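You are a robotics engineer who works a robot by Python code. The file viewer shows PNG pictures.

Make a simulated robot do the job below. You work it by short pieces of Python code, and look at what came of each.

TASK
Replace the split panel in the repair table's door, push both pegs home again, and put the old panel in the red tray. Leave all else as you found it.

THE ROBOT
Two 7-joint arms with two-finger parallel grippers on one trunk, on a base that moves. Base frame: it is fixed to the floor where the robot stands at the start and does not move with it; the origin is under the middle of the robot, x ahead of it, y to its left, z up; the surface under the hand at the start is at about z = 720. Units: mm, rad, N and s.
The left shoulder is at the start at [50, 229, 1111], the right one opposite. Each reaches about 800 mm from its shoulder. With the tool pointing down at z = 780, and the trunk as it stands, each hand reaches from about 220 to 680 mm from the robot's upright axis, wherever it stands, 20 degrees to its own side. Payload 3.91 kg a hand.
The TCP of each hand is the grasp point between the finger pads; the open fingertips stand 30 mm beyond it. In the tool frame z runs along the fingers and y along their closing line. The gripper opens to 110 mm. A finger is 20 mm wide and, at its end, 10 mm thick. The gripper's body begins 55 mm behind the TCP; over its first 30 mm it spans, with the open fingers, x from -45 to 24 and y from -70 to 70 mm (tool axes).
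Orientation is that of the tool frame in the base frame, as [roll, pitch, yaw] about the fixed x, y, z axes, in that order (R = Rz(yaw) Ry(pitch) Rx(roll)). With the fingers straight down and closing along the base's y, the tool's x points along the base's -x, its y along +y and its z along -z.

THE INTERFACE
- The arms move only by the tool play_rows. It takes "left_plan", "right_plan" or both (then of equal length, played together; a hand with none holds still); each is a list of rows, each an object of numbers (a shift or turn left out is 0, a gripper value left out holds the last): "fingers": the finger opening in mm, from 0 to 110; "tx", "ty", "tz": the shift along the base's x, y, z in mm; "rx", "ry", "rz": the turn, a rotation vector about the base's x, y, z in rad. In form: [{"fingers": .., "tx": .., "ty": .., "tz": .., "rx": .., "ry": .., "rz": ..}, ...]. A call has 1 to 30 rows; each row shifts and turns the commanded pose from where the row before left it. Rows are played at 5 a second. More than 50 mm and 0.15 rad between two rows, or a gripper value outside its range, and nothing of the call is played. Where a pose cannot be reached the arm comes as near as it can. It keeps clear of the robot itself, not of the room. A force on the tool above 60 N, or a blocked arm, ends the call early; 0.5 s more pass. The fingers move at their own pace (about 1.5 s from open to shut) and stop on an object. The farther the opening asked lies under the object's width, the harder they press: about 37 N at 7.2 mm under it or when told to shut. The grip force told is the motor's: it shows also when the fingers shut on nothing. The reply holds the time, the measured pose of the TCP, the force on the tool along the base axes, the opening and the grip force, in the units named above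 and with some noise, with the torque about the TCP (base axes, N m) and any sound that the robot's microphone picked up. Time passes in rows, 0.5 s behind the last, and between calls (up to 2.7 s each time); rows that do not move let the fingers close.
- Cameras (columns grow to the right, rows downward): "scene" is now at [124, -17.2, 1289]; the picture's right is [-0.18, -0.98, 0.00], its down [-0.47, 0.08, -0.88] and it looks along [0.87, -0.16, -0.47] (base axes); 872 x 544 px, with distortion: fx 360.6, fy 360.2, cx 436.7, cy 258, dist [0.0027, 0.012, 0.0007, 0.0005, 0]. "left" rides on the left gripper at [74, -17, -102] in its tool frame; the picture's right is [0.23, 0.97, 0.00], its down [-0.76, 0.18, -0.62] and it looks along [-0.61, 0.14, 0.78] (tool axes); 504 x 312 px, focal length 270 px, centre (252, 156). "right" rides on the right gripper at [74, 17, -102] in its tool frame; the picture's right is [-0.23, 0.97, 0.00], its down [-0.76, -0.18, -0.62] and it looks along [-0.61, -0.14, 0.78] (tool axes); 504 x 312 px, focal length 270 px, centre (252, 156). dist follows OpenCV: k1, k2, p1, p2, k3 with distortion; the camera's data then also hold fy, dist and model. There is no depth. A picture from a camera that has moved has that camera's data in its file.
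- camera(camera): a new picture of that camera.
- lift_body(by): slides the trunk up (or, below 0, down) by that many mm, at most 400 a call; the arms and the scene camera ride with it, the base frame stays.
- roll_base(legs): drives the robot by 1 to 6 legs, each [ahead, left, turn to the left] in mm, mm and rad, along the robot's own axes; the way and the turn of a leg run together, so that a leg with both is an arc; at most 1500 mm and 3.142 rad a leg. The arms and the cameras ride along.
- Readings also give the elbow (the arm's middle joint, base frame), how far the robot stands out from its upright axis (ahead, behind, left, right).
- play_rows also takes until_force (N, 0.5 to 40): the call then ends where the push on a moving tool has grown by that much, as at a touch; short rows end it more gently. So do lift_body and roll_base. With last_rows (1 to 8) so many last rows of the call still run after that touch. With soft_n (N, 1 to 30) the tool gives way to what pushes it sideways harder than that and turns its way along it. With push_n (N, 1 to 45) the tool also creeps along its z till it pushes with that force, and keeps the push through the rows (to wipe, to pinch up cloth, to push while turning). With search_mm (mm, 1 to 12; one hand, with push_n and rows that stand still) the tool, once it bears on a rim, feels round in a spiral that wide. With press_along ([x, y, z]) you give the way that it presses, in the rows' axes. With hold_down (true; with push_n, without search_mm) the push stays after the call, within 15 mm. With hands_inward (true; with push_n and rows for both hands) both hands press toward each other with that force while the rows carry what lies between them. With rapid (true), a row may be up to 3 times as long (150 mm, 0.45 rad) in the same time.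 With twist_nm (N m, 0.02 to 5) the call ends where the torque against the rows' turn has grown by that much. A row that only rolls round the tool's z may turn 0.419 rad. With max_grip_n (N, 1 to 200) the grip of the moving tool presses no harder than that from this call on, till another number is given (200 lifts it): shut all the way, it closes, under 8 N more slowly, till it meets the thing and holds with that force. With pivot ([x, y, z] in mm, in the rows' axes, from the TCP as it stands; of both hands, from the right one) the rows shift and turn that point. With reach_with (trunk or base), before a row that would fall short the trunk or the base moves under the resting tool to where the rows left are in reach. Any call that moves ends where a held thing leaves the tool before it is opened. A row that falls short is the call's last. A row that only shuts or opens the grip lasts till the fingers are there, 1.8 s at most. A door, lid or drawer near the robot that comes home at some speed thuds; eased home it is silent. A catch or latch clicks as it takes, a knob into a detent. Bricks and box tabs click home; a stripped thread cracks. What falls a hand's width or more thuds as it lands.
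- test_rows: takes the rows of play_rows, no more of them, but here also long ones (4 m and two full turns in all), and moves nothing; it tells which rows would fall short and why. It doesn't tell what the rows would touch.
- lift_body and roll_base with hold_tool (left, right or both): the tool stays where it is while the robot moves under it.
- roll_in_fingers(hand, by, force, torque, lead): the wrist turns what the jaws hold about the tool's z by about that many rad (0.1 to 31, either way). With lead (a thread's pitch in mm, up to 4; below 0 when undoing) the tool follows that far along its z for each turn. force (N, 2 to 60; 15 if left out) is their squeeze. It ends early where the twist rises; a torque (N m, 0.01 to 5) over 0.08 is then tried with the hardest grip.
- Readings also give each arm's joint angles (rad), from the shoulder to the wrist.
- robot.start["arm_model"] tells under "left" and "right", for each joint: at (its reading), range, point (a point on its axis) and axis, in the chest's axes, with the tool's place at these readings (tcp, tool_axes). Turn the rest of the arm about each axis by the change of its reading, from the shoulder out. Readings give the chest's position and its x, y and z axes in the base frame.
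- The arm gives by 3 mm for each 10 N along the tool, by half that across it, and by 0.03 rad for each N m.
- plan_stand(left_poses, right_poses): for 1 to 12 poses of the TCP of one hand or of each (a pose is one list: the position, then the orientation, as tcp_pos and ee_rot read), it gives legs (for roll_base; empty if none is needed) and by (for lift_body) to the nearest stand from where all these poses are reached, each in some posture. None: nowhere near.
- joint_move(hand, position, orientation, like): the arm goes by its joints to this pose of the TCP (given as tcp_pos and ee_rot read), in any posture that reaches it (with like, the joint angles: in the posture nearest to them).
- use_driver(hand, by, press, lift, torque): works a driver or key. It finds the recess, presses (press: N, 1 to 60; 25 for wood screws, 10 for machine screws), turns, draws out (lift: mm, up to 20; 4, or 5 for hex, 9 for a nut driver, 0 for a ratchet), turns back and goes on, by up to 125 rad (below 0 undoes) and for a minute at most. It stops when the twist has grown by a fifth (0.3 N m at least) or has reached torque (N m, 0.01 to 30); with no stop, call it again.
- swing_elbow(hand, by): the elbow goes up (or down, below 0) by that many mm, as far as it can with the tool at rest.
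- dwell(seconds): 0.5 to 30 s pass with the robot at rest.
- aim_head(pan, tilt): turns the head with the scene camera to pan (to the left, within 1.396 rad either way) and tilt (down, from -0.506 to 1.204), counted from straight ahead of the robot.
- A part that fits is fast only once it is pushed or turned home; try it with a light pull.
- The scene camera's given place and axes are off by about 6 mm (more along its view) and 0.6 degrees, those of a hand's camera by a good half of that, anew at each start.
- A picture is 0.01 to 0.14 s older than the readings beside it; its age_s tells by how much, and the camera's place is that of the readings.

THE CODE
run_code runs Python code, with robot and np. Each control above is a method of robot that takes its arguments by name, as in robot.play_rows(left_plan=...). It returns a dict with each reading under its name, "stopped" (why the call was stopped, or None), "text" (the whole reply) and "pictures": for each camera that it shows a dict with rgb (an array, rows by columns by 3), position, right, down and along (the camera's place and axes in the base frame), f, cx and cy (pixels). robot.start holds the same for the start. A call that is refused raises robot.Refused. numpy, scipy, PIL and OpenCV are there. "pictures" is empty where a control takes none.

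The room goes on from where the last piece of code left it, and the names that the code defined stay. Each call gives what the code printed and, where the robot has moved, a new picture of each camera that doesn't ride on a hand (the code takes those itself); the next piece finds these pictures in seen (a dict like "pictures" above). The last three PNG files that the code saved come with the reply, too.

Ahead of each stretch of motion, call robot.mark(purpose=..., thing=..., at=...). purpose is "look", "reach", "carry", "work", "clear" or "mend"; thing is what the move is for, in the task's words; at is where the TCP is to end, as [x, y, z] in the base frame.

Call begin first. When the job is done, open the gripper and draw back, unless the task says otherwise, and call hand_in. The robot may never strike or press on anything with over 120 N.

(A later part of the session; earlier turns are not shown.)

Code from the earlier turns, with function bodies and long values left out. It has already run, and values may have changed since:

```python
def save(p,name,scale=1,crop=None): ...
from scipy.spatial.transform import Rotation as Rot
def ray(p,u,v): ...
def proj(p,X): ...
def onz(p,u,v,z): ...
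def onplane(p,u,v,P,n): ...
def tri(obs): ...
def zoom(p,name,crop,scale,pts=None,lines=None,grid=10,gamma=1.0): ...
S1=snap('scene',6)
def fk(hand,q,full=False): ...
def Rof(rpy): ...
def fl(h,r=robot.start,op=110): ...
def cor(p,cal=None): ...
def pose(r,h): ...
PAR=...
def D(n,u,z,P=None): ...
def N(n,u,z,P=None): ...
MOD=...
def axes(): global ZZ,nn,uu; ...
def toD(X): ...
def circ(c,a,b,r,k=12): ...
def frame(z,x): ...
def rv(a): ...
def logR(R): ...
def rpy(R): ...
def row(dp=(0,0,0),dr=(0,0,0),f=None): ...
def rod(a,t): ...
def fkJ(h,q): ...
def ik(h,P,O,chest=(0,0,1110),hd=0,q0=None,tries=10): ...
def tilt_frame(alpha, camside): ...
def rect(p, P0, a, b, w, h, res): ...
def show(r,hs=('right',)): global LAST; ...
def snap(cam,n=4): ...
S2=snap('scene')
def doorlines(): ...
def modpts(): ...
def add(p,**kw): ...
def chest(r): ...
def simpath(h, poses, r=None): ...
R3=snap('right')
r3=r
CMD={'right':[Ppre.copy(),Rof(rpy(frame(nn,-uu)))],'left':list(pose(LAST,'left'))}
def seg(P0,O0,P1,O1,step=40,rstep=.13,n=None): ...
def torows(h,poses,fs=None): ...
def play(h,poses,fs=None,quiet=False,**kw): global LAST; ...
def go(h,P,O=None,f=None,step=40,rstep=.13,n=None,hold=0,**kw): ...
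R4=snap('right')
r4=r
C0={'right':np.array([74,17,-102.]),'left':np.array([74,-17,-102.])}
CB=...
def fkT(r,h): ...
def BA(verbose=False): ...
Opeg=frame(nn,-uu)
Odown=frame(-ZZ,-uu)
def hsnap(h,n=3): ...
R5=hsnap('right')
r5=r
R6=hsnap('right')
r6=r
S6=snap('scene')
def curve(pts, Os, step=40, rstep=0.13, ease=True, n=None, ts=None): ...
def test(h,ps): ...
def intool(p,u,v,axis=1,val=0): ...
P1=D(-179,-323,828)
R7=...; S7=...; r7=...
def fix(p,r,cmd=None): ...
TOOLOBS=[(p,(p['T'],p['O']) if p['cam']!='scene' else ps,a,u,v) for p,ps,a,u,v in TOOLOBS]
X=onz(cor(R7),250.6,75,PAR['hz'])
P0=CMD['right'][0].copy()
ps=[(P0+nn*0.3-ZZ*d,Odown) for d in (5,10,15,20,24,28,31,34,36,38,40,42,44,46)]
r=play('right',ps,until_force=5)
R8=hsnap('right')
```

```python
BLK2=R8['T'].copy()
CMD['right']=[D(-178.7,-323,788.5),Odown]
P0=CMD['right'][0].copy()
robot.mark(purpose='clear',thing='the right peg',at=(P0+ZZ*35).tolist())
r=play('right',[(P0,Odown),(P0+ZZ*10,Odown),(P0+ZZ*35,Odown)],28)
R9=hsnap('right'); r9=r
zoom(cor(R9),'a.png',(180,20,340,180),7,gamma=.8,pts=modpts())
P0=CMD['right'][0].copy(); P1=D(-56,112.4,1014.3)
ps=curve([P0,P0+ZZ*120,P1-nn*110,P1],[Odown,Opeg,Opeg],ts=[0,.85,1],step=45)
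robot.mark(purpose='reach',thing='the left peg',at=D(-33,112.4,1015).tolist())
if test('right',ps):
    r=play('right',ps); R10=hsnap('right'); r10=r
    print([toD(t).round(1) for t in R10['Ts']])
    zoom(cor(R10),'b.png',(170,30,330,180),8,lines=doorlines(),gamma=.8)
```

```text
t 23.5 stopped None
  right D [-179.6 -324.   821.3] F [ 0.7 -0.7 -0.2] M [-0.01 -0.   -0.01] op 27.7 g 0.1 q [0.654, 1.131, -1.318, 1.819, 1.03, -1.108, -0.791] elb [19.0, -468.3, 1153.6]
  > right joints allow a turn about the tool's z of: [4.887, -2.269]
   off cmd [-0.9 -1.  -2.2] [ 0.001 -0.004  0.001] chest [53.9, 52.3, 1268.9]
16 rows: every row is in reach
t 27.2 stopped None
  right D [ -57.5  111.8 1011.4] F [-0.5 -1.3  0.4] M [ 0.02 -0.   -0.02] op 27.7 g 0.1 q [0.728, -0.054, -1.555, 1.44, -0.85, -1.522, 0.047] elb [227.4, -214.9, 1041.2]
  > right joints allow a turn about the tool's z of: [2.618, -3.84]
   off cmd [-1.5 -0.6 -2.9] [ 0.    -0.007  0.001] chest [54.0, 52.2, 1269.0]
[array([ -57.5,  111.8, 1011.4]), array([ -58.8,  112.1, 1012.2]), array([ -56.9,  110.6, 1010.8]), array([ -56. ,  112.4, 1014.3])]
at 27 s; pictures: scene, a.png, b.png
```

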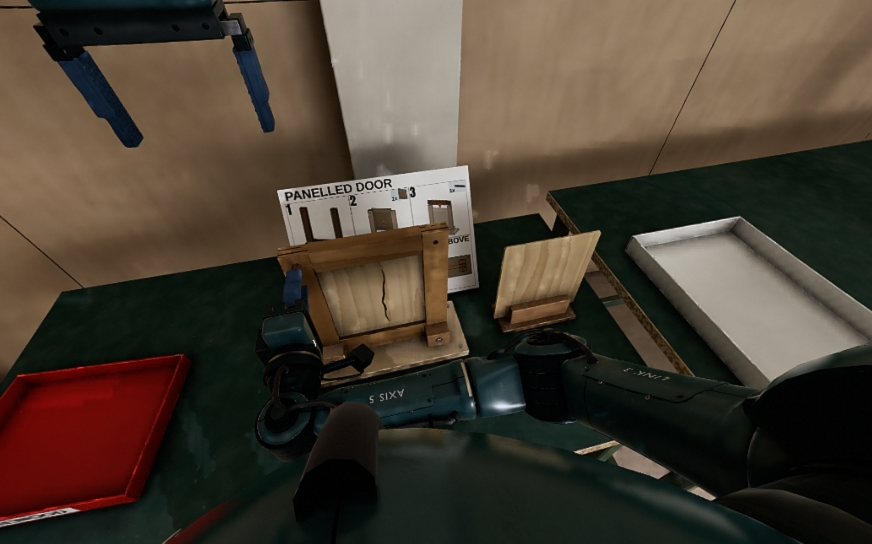

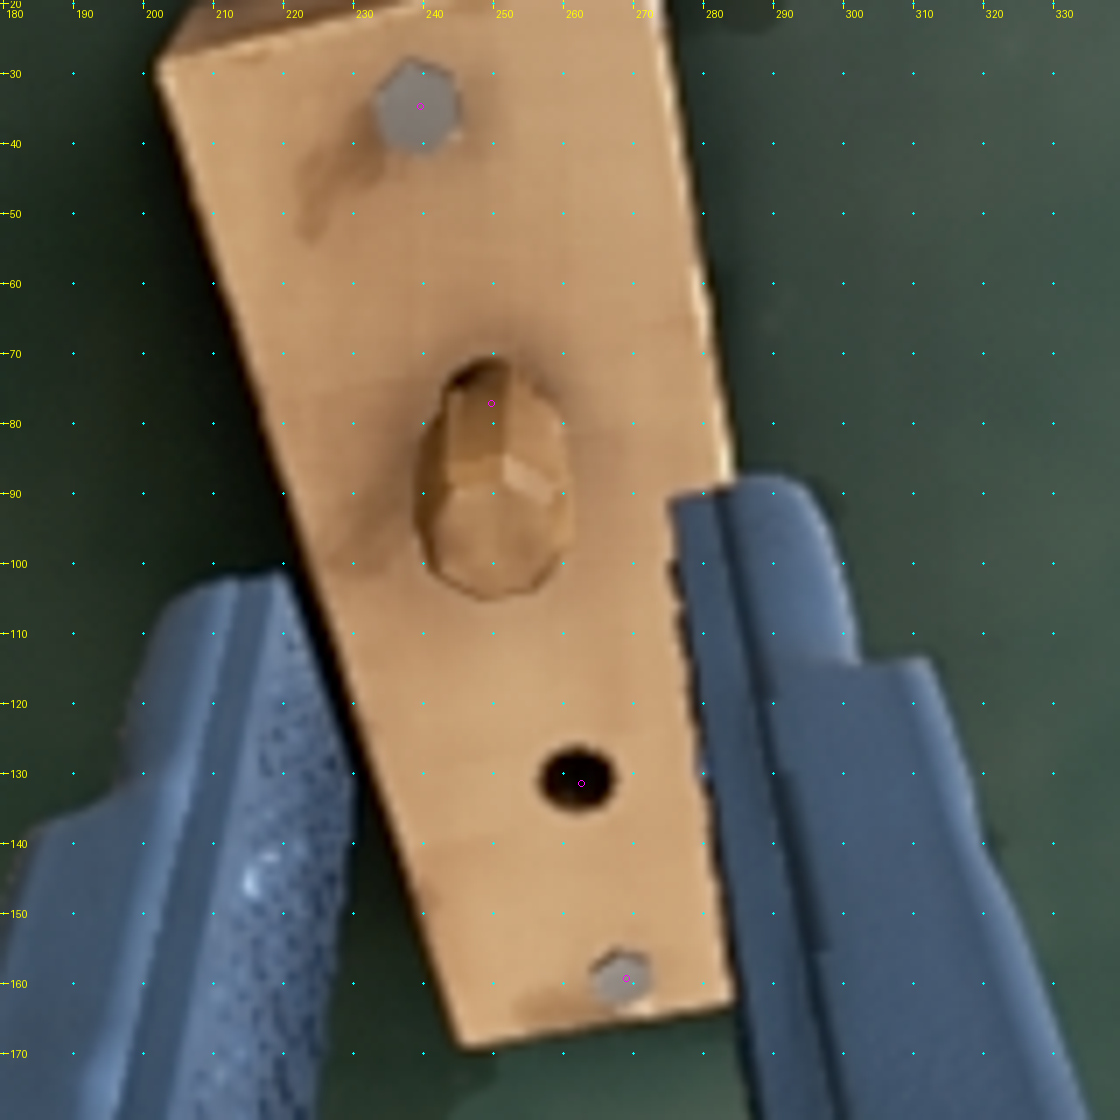

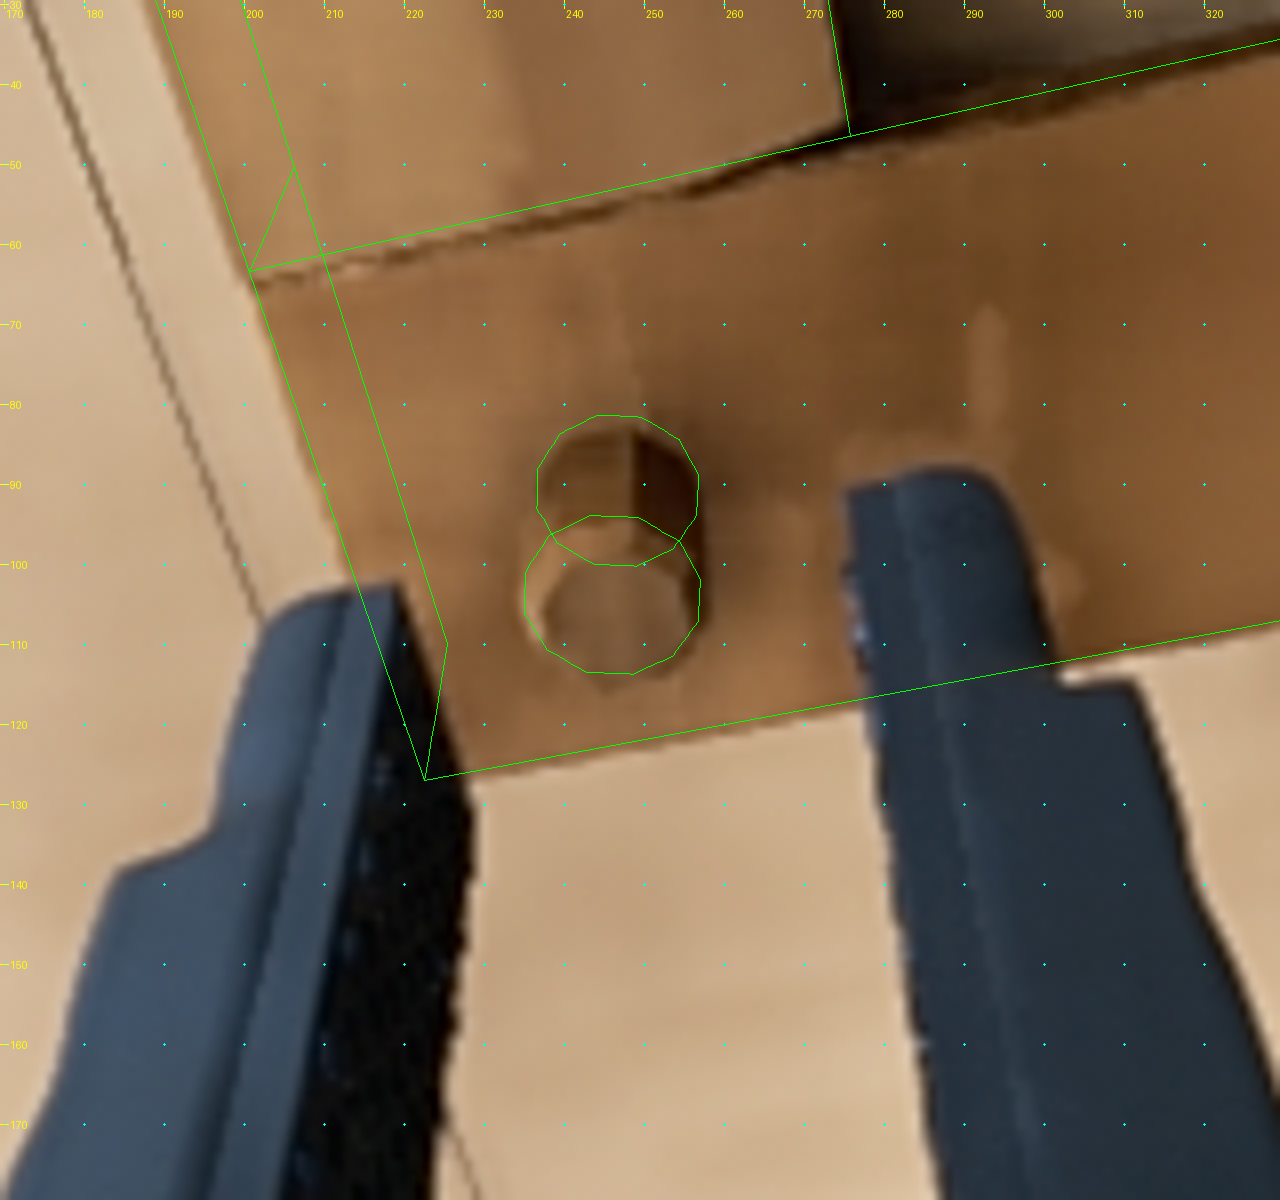

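```python
add(R9,hole1=(262,130.9),bscrR=(239.2,34.9),bscrL=(268.3,159.2)); add(R8,bscrR=(237.3,52))
add(R10,pegL1=(246.6,106.4),pegL0=(246.8,92),top_L=(200.4,65.2))
BA()
def sync(h,p):
    # take the measured place as the commanded one
    CMD[h][0]=p['T']+p.get('dl',np.zeros(6))[:3]
sync('right',R10); print(toD(CMD['right'][0]))
PG_L=D(-32.8,PAR['pgu'],PAR['pgz'])
ps=seg(*CMD['right'],PG_L,Opeg,n=3)
r=play('right',ps+[ps[-1]]*3,[25,22,22,0,0,0])
R11=hsnap('right'); r11=r; print([toD(t).round(1) for t in R11['Ts']])
zoom(cor(R11),'a.png',(170,30,330,180),8,lines=doorlines(),gamma=.8)
```

```text
dx=551.8(0.6) dy=-137.6(0.4) psi=-0.3621(0.002) scn=-43.1(0.8) scn2=67.3(1.1) scu=155.1(0.4) scz=737.9(1.4) bn=-32.6(0.8) bu=110.2(0.4) bz=761.6(1.3) pn=-57.7(0.9) pu=170.7(0.5) pz=735.2(1.5) iw=89.7(0.2) zb=788.2(1.1) zt=992.7(0.5) top=1037.2(0.4) ow=134.8(0.3) px=435.6(1.7) py=-468.2(1.9) ppsi=-0.3645(0.004) rn=-27.2(2.0) ru=79.9(0.5) rz=733.0(2.1) pw=100.4(1.0) pzb=733.4(3.4) pzt=957.4(2.7) ch=4.6(1.6) lean=0.0216(0.010) fo=1.1(0.2) fz=29.9(0.5) fw=9.5(0.1) tz=719.0(1.8) ro=-0.2848(1.311) th=23.8(0.3) pgu=112.4(0.2) pgz=1014.8(0.4) pgl=17.3(0.4) hn=-178.9(0.7) hu=-300.2(0.5) hd=22.6(0.3) hz=742.3(0.9) bs=51.0(0.3)
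scene [ -2.7   2.9 -13.5] [ 0.09 -0.11  0.4 ]
right [0.4 0.3 4.1] [-0.22  0.37 -0.52]
left [ 0.2 -0.7  5.9] [-0.17  0.09  0.25]
[ -57.546  111.343 1011.708]
t 29.0 stopped None
  right D [ -32.7  111.5 1014.5] F [0.2 0.2 0.4] M [ 0.   -0.01 -0.01] op 11.7 g 37.4 q [0.768, -0.065, -1.538, 1.379, -0.812, -1.473, 0.07] elb [237.9, -213.7, 1047.7]
  > left_mean force: [-0.06, 0.32, 0.04]
  > right_mean force: [0.33, -0.23, 0.48]
  > right joints allow a turn about the tool's z of: [2.618, -3.84]
   off cmd [ 0.1 -0.9 -0.3] [ 0.001 -0.003 -0.   ] chest [55.2, 52.8, 1269.9]
[array([ -32.7,  111.5, 1014.5]), array([ -33.1,  112.5, 1014.8]), array([ -32. ,  112.6, 1014.1]), array([ -32.8,  112.4, 1014.8])]
at 29 s; pictures: scene, a.png
```

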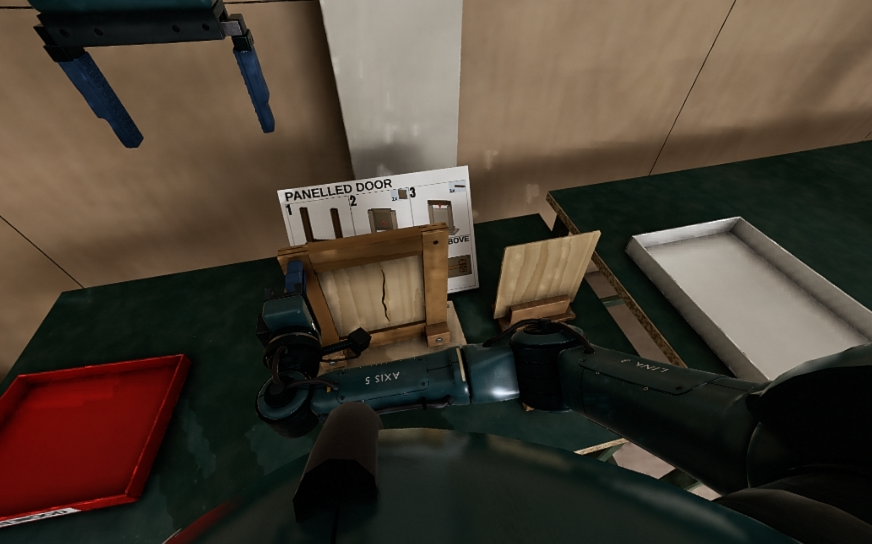

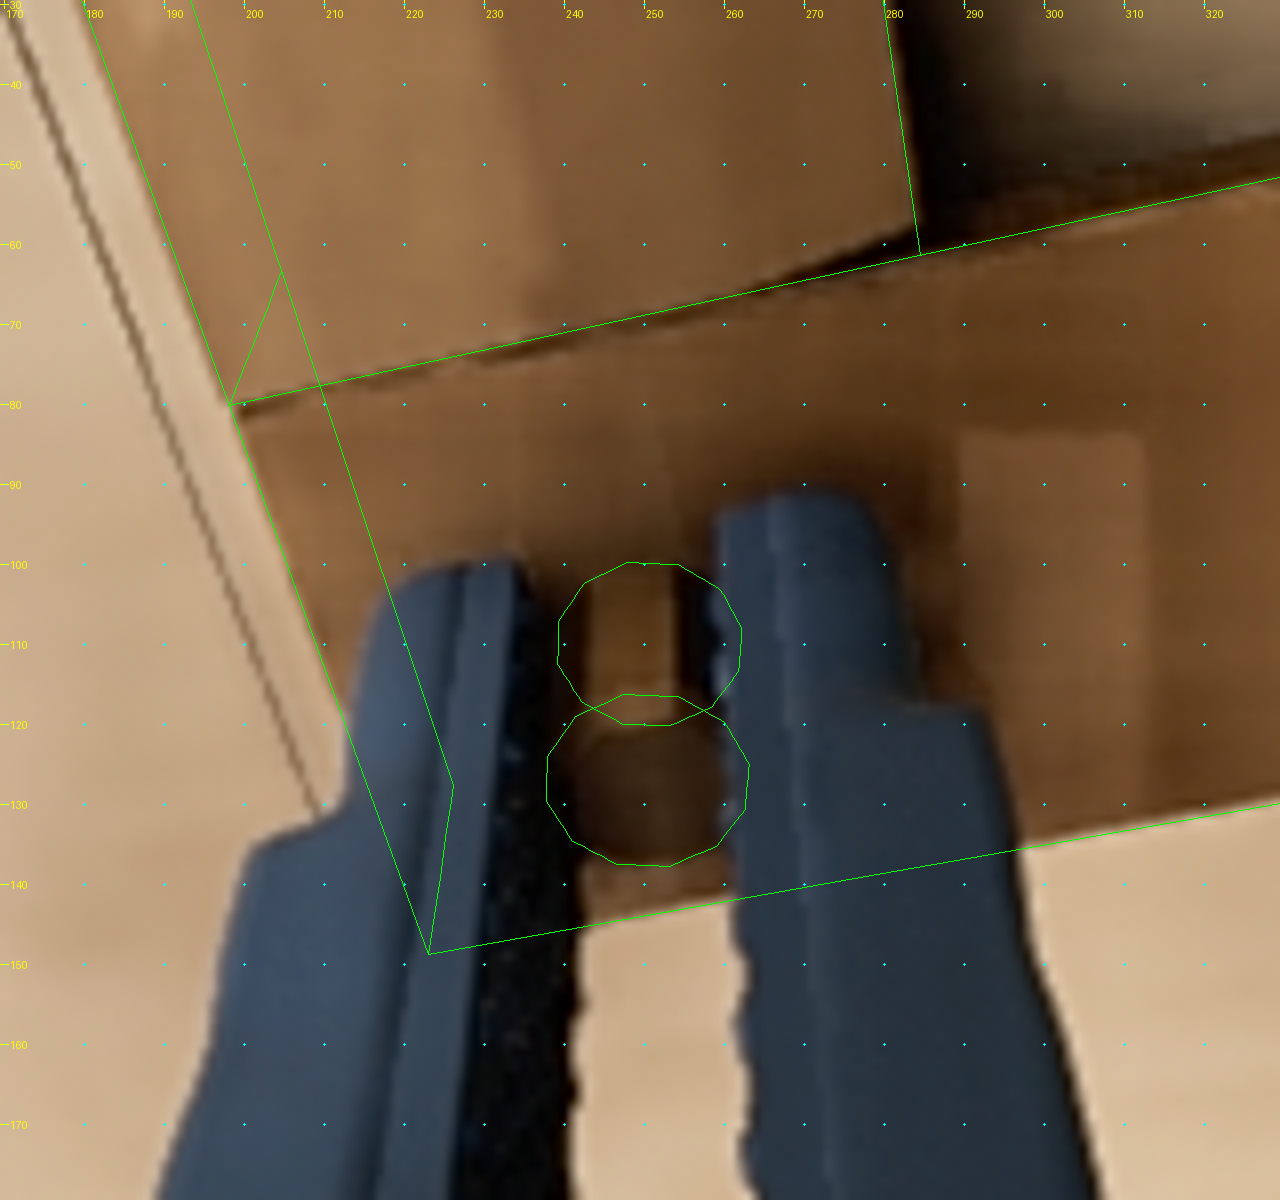

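```python
robot.mark(purpose='work',thing='the left peg',at=(PG_L-nn*50).tolist())
r=play('right',[(PG_L-nn*d,Opeg) for d in (2,5,9,14,20,28,38,50)])
R12=hsnap('right'); r12=r
zoom(cor(R12),'a.png',(190,20,320,150),8,gamma=.8,pts=modpts())
if not r['stopped'] and r['right_opening']>10:
    P0=CMD['right'][0].copy(); P1=D(PAR['hn'],PAR['hu']+PAR['hd']-0.5,822)
    ps=curve([P0,P0-nn*90-uu*40,P1+ZZ*130,P1],[Opeg,Odown,Odown],ts=[0,.9,1],step=45)
    robot.mark(purpose='carry',thing='the left peg',at=D(-179,-278,788).tolist())
    if test('right',ps):
        r=play('right',ps); R13=hsnap('right'); r13=r
        print([toD(t).round(1) for t in R13['Ts']])
        zoom(cor(R13),'b.png',(190,20,320,150),8,gamma=.8,pts=modpts())
```

```text
t 31.1 stopped None
  right D [ -81.2  113.2 1013.6] F [0.2 0.5 0.7] M [0.   0.02 0.03] op 11.7 g 37.2 q [0.702, -0.056, -1.58, 1.499, -0.869, -1.581, 0.021] elb [222.9, -217.3, 1034.1]
  > right joints allow a turn about the tool's z of: [2.443, -3.84]
   off cmd [ 1.6  0.7 -1.2] [ 0.001 -0.001 -0.   ] chest [55.2, 52.8, 1269.9]
15 rows: every row is in reach
t 34.5 stopped None
  right D [-176.  -275.8  822.6] F [-0.5  0.  -0.1] M [-0.03  0.02 -0.01] op 11.7 g 36.9 q [0.386, 0.955, -0.949, 1.847, 0.876, -1.333, -0.791] elb [14.7, -435.7, 1098.4]
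  > right joints allow a turn about the tool's z of: [4.712, -2.269]
   off cmd [2.9 2.2 0.6] [0.002 0.002 0.002] chest [53.5, 51.8, 1269.8]
[array([-176. , -275.8,  822.6]), array([-177.9, -275.7,  822.2]), array([-177.4, -277.8,  823.1]), array([-178.9, -278. ,  822. ])]
at 35 s; pictures: scene, a.png, b.png
```

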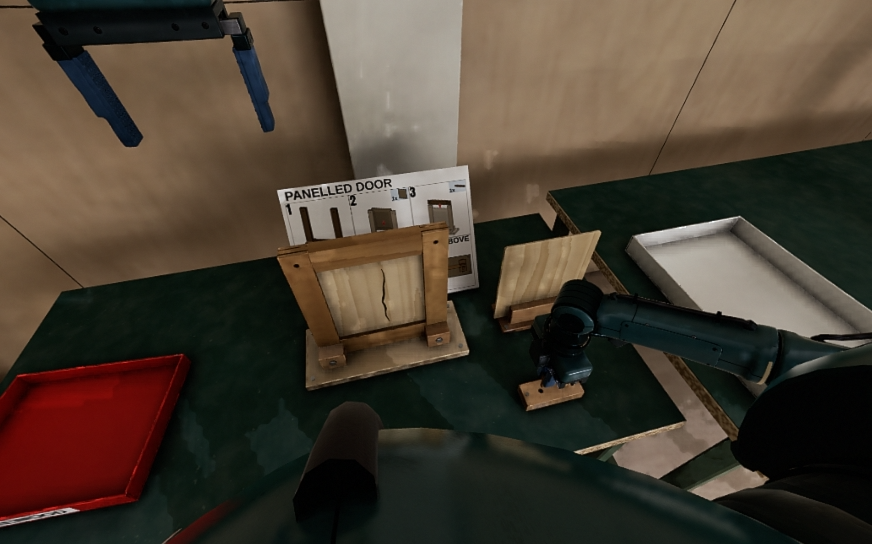

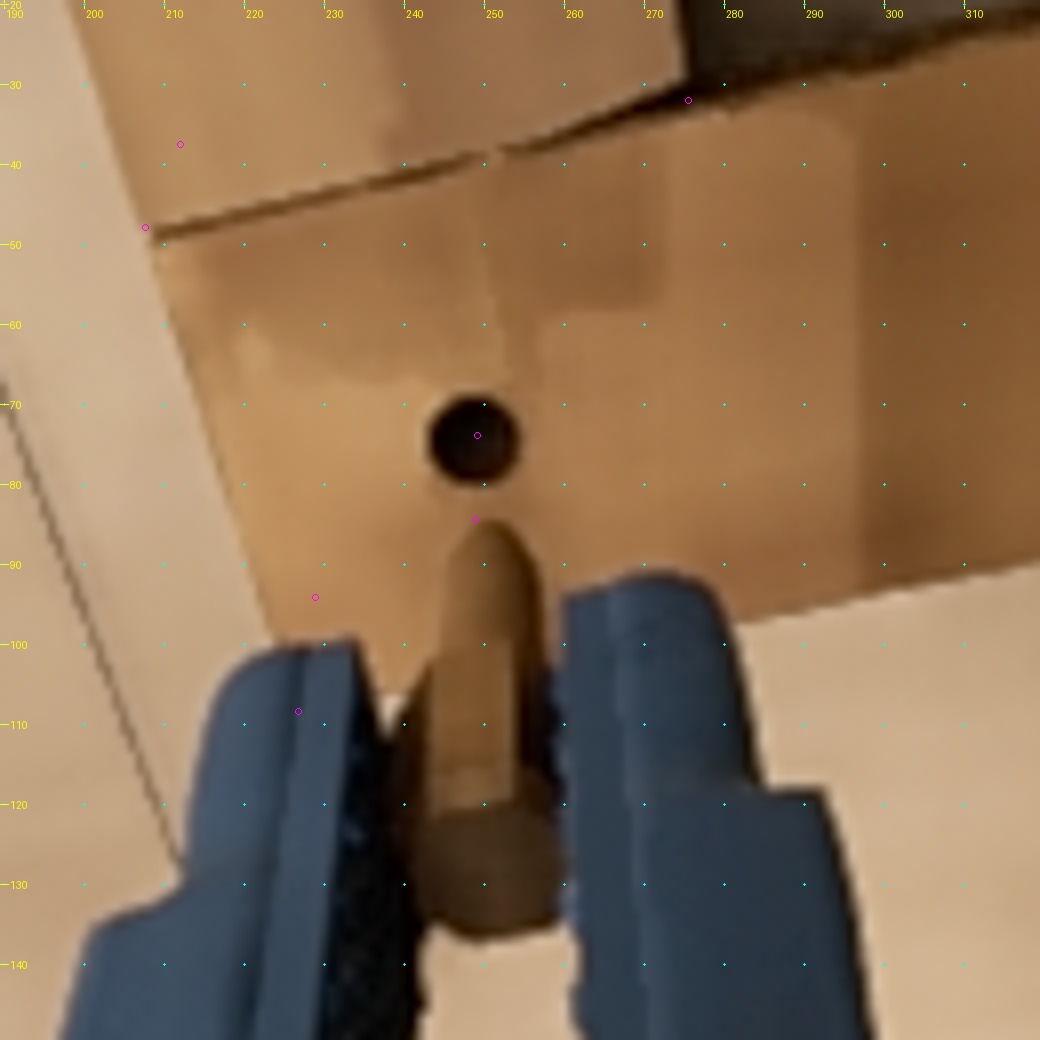

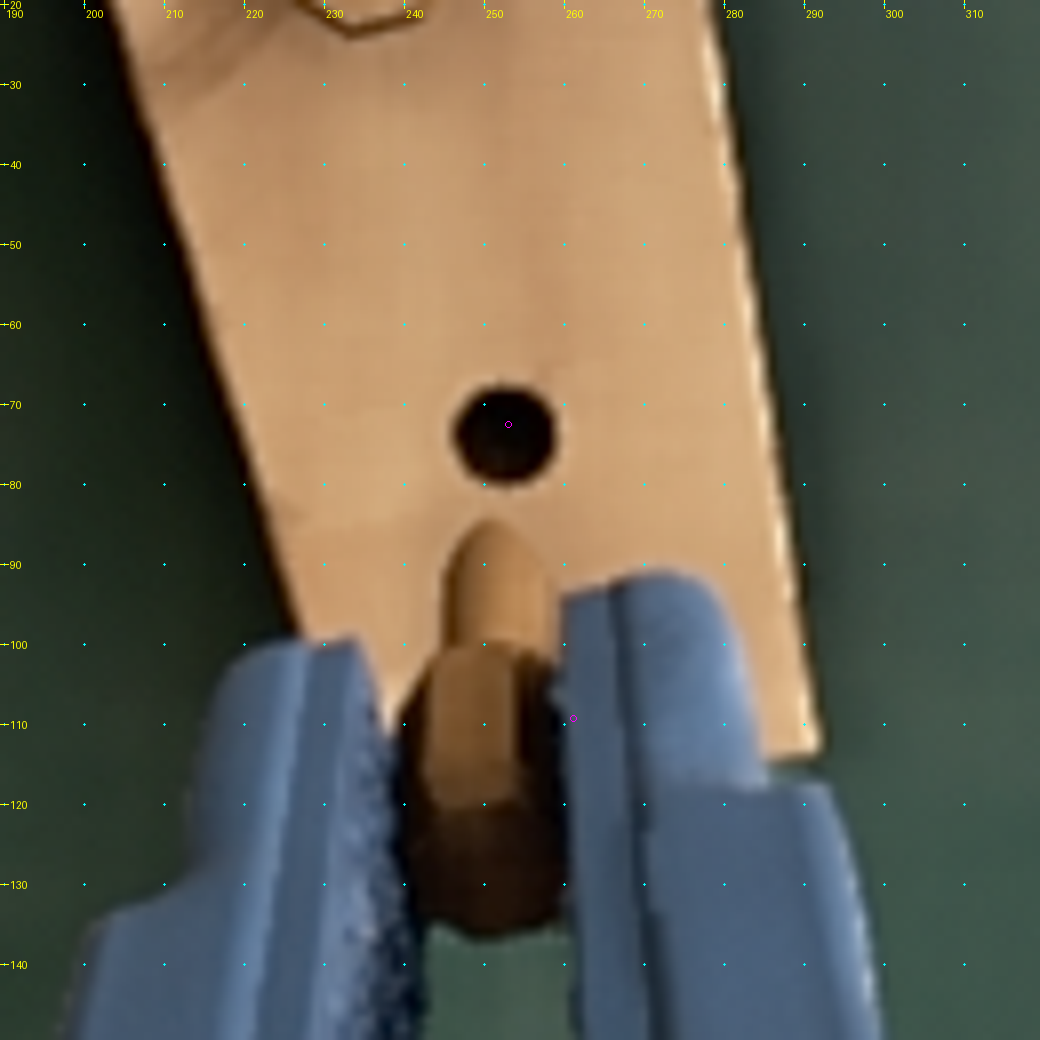

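```python
add(R12,pegL0=(248.7,74.6),top_L=(208,49)); add(R13,hole1=(252.7,73.9)); add(R11,top_L=(198.7,81.3))
X=onz(cor(R13),252.7,73.9,PAR['hz']); e=R13['O'].T@(X-R13['T']); print(e)
d=R13['O']@np.array([e[0]+0.6,e[1],0]); P0=CMD['right'][0].copy()
ps=[(P0+d*min(1,z/8)-ZZ*z,Odown) for z in (4,8,13,18,22,26,29,31,33,35,37,39,41)]
r=play('right',ps,until_force=4)
R14=hsnap('right'); r14=r; print([toD(t).round(1) for t in R14['Ts']])
zoom(cor(R14),'a.png',(180,20,340,180),6,gamma=.8,pts=modpts())
```

```text
[ 1.098  1.383 80.076]
t 37.8 stopped stopped in row 13 (right hand): the force on the tool changed by as much as was asked; the commanded pose now lies on the row's line, as far along as the tool got
  right D [-178.7 -278.4  783.4] F [-0.9 -0.   0.2] M [-0.01 -0.01  0.03] op 11.7 g 37.2 q [0.354, 0.904, -0.977, 1.737, 0.831, -1.248, -0.824] elb [18.9, -429.4, 1081.4]
  > right joints allow a turn about the tool's z of: [4.712, -2.269]
  > stopped in row 13 (right hand): the force on the tool changed by as much as was asked; the commanded pose now lies on the row's line, as far along as the tool got
   off cmd [1.6 1.4 2.4] [0.002 0.002 0.002] chest [53.3, 51.9, 1269.7]
[array([-178.7, -278.4,  783.4]), array([-179.1, -279. ,  784.1]), array([-179.7, -279.4,  784.1]), array([-178.7, -278.4,  783.4])]
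at 38 s; pictures: scene, a.png
```

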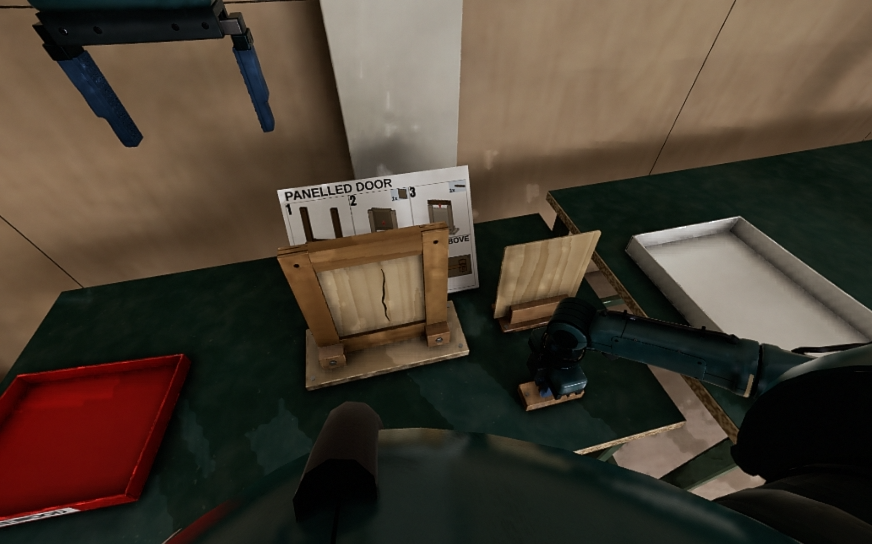

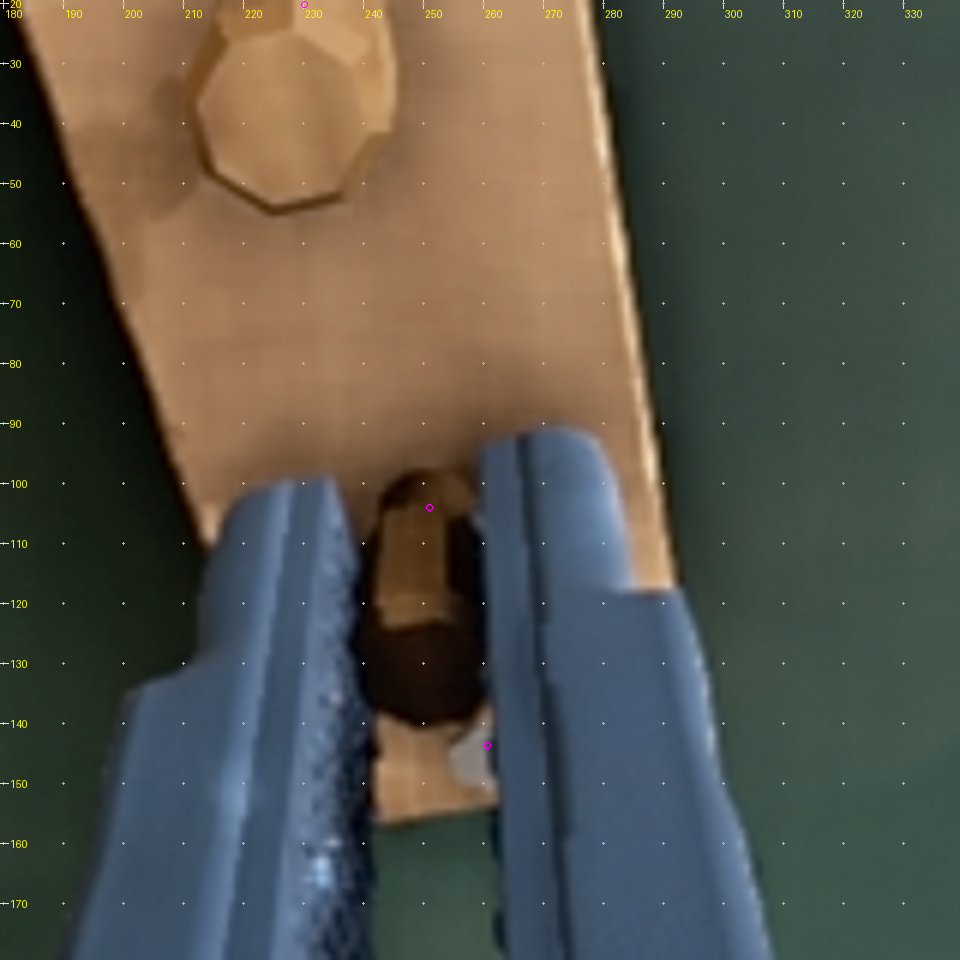

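```python
BLK1=R14['T'].copy()
CMD['right']=[BLK1.copy(),Odown]
P0=CMD['right'][0].copy()
AL=0.28; Orail=tilt_frame(AL,-1)
robot.mark(purpose='clear',thing='the left peg',at=(P0+ZZ*35).tolist())
r=play('right',[(P0,Odown),(P0+ZZ*10,Odown),(P0+ZZ*35,Odown)],28)
R15=hsnap('right'); r15=r
zoom(cor(R15),'a.png',(180,0,340,160),5,gamma=.8,pts=modpts())
P0=CMD['right'][0].copy(); P1=D(12,-4,1085)
ps=curve([P0,P0+ZZ*240,D(-170,-170,1140),D(12,-4,1150),P1],[Odown,Odown,Orail,Orail],ts=[0,.1,.7,1],step=45)
for P,O in ps: print(toD(P).round(),end=' ')
print(); print(test('right',ps))
```

```text
t 39.1 stopped None
  right D [-179.2 -277.3  819.7] F [-0.2 -0.5  0.3] M [ 0.02 -0.03 -0.01] op 27.5 g 0.1 q [0.377, 0.96, -0.949, 1.848, 0.871, -1.323, -0.791] elb [17.0, -435.3, 1095.1]
  > right joints allow a turn about the tool's z of: [4.712, -2.269]
   off cmd [-0.3  1.4  0.9] [ 0.    -0.001  0.002] chest [53.3, 51.8, 1269.7]
[-179. -278.  835.] [-179. -277.  865.] [-178. -272.  906.] [-175. -264.  946.] [-171. -250.  986.] [-163. -232. 1022.] [-151. -208. 1054.] [-134. -180. 1080.] [-114. -150. 1100.] [ -90. -117. 1114.] [ -64.  -85. 1121.] [ -37.  -54. 1122.] [  -9.  -24. 1114.] [   9.   -7. 1098.] [  12.   -4. 1085.] 
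15 rows: every row is in reach
True
at 39 s; pictures: scene, a.png
```

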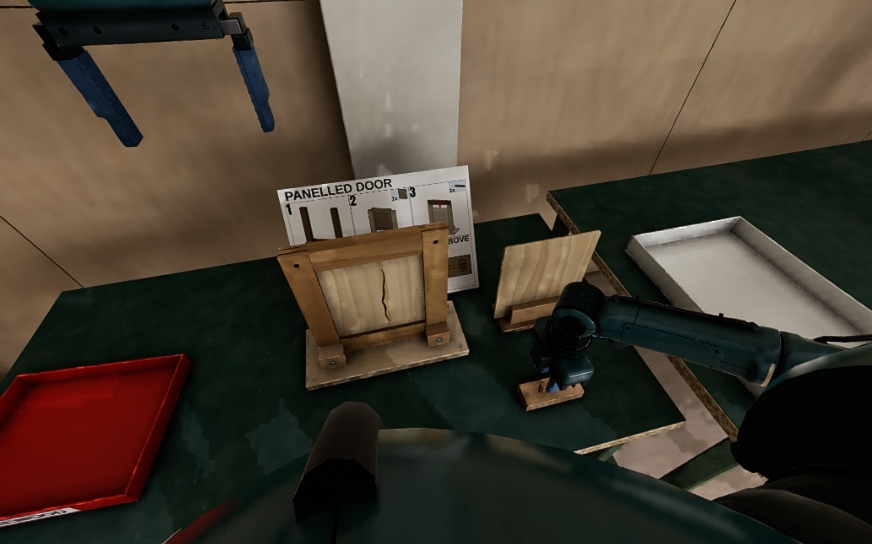

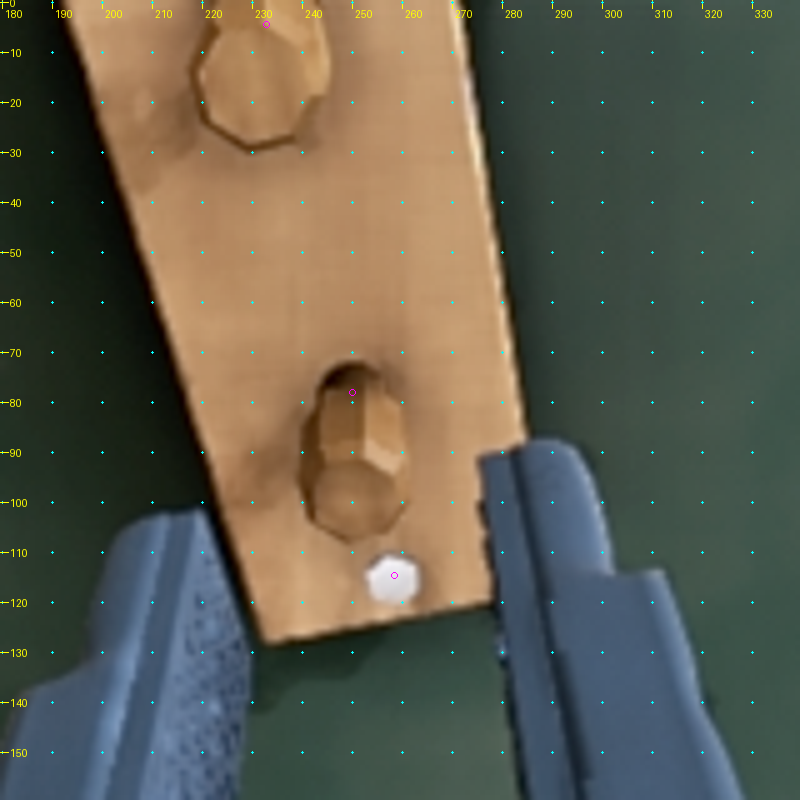

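```python
robot.mark(purpose='reach',thing='the top rail of the door',at=D(12,-4,1036).tolist())
r=play('right',ps,50); R16=hsnap('right'); r16=r
print([toD(t).round(1) for t in R16['Ts']])
zoom(cor(R16),'a.png',(150,0,350,215),6,gamma=.8,lines=doorlines())
```

```text
t 42.6 stopped None
  right D [  13.    -4.5 1086. ] F [ 0.  -0.6 -0.4] M [-0.   -0.02  0.03] op 49.8 g 0.0 q [1.286, 0.22, -1.087, 1.232, 1.33, -1.634, -0.646] elb [284.4, -328.8, 1193.8]
  > right joints allow a turn about the tool's z of: [3.84, -2.269]
   off cmd [ 1.  -0.5  1. ] [-0.003  0.005  0.003] chest [53.4, 51.9, 1270.2]
[array([  13. ,   -4.5, 1086. ]), array([  12.1,   -5.2, 1085.3]), array([  12. ,   -5.9, 1086.1]), array([  12.,   -4., 1085.])]
at 43 s; pictures: scene, a.png
```

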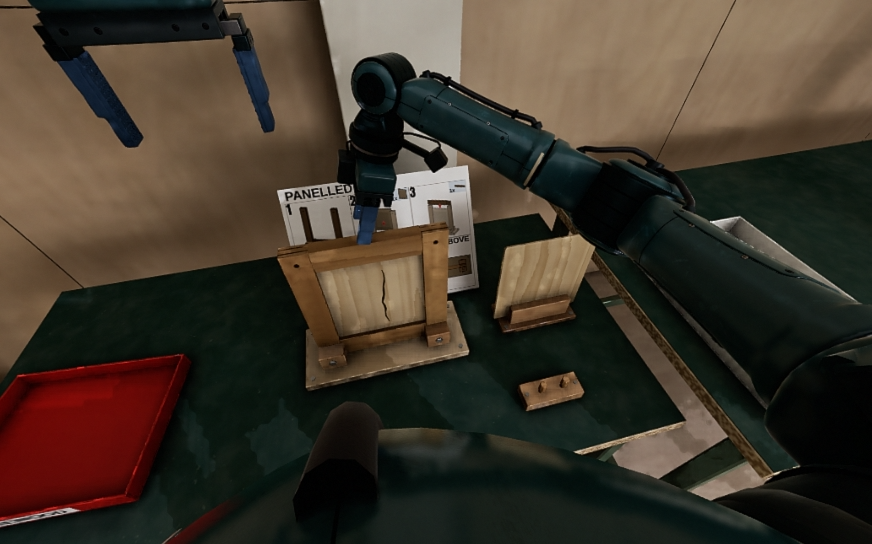

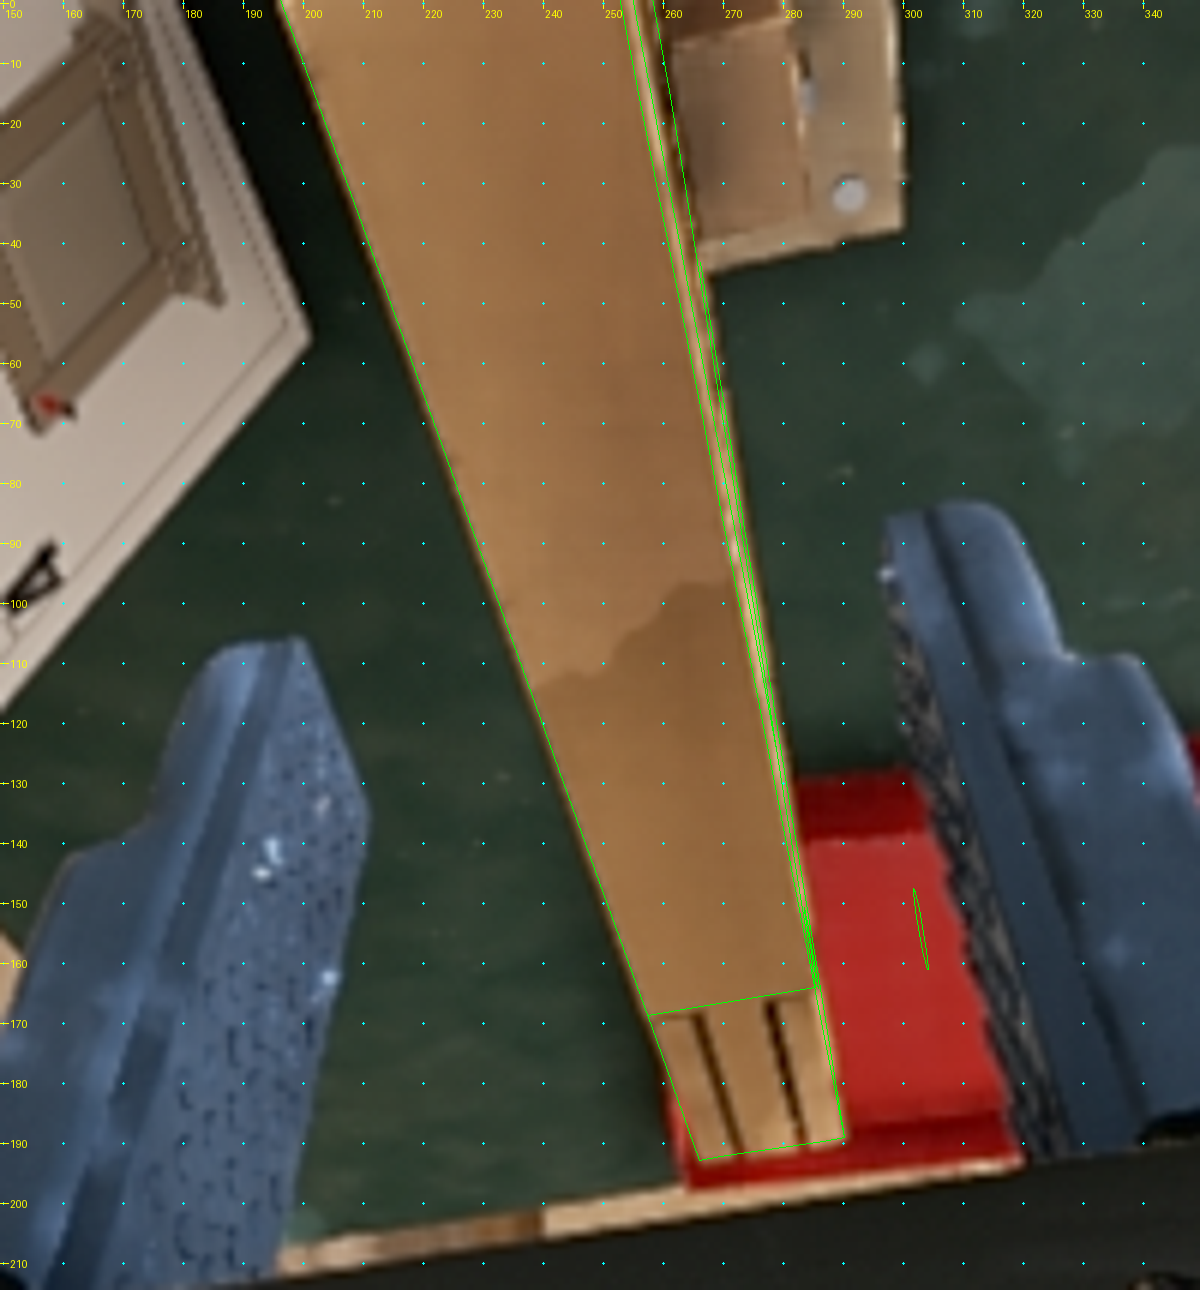

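```python
add(R16,scr_FL=(291.2,32),out_L=(290.2,189.3),outb_L=(265.8,193),topb_L=(257.2,169),top_L=(285.3,164.3),base_FL=(300.2,37.8))
sync('right',R16)
PRAIL=D(12.1,-4,1036)
ps=seg(*CMD['right'],PRAIL,Orail,n=4)
r=play('right',ps+[ps[-1]]*3,[46,40,36,36,0,0,0]); R17=hsnap('right'); r17=r; S17=snap('scene'); L17=hsnap('left')
print([toD(t).round(1) for t in R17['Ts']])
zoom(cor(R17),'a.png',(150,0,350,215),5,gamma=.8,lines=doorlines())
zoom(cor(L17),'b.png',(0,0,280,120),5,lines=doorlines())
```

```text
t 44.8 stopped None
  right D [  11.6   -5.3 1035.8] F [ 0.3  0.6 -0.2] M [ 0.01  0.01 -0.02] op 23.6 g 36.8 q [1.203, 0.223, -1.117, 1.222, 1.278, -1.553, -0.674] elb [279.9, -325.3, 1170.8]
  > left_mean force: [0.21, 0.28, 0.14]
  > right_mean force: [0.4, -0.12, 0.3]
  > right joints allow a turn about the tool's z of: [4.189, -2.269]
   off cmd [-0.5 -1.3 -0.2] [-0.002  0.001  0.   ] chest [53.3, 51.8, 1270.2]
[array([  11.6,   -5.3, 1035.8]), array([  10.6,   -4.4, 1035.5]), array([  10.8,   -5.1, 1035.8]), array([  12.1,   -4. , 1036. ])]
at 45 s; pictures: scene, a.png, b.png
```

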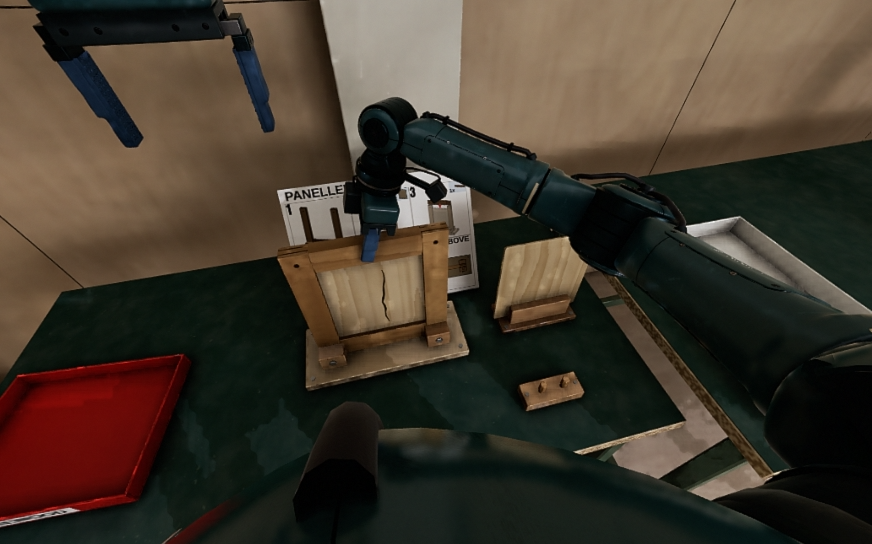

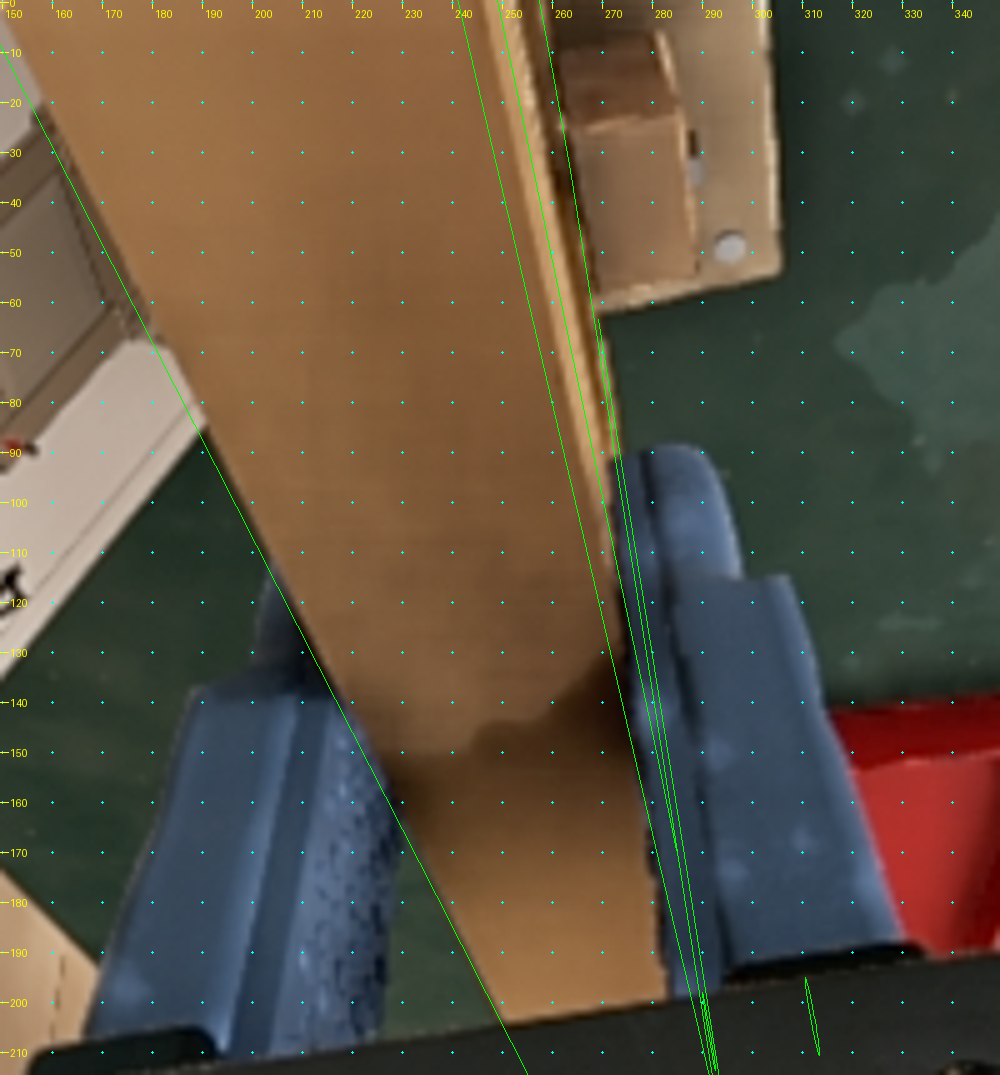

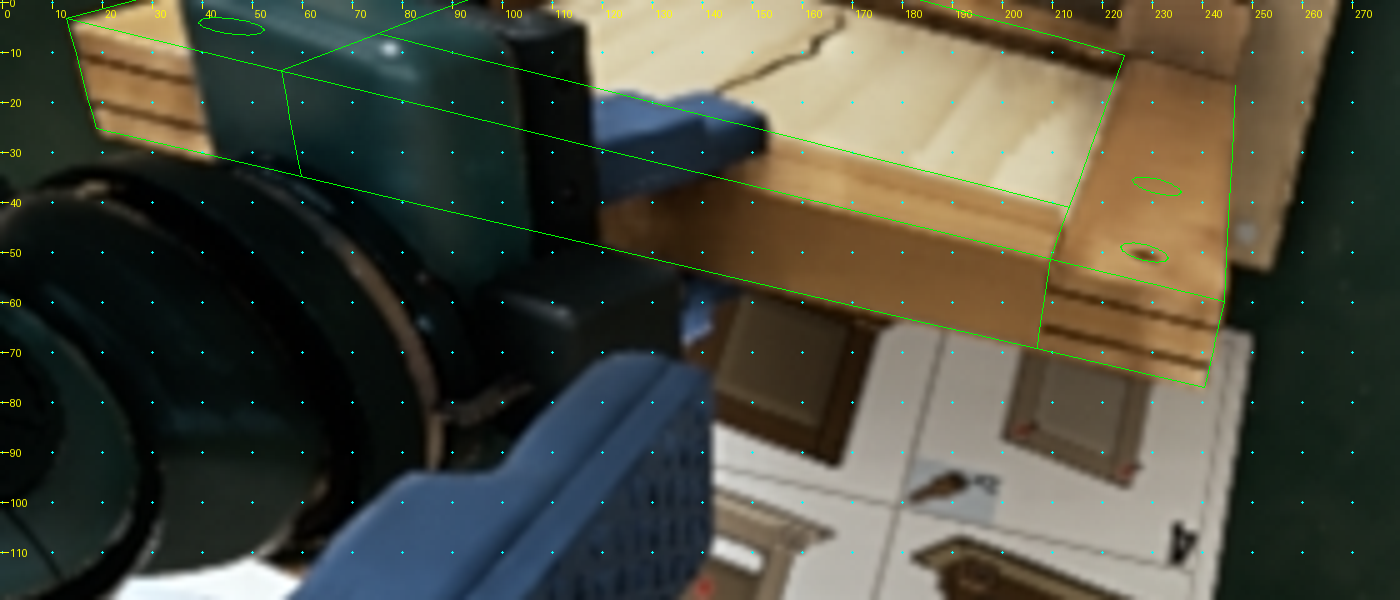

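```python
robot.mark(purpose='work',thing='the top rail of the door',at=(PRAIL+ZZ*64).tolist())
r=play('right',[(PRAIL+ZZ*d,Orail) for d in (2,6,12,20,30,41,53,64)]); R18=hsnap('right'); r18=r; S18=snap('scene'); L18=hsnap('left')
print([toD(t).round(1) for t in R18['Ts']])
zoom(cor(S18),'a.png',(260,180,470,300),6,gamma=.8)
zoom(cor(L18),'b.png',(0,0,280,120),5)
```

```text
t 46.8 stopped None
  right D [  10.1   -2.8 1100.4] F [ 0.9 -0.4 -2.2] M [ 0.01 -0.01  0.  ] op 23.6 g 36.8 q [1.319, 0.22, -1.089, 1.241, 1.356, -1.653, -0.627] elb [283.5, -329.4, 1203.3]
  > right joints allow a turn about the tool's z of: [3.84, -2.269]
   off cmd [-2.   1.2  0.4] [-0.003  0.002  0.003] chest [55.0, 51.8, 1268.9]
[array([  10.1,   -2.8, 1100.4]), array([   7.9,   -2.9, 1101.9]), array([  11.3,   -3.7, 1101.6]), array([  12.1,   -4. , 1100. ])]
at 47 s; pictures: scene, a.png, b.png
```

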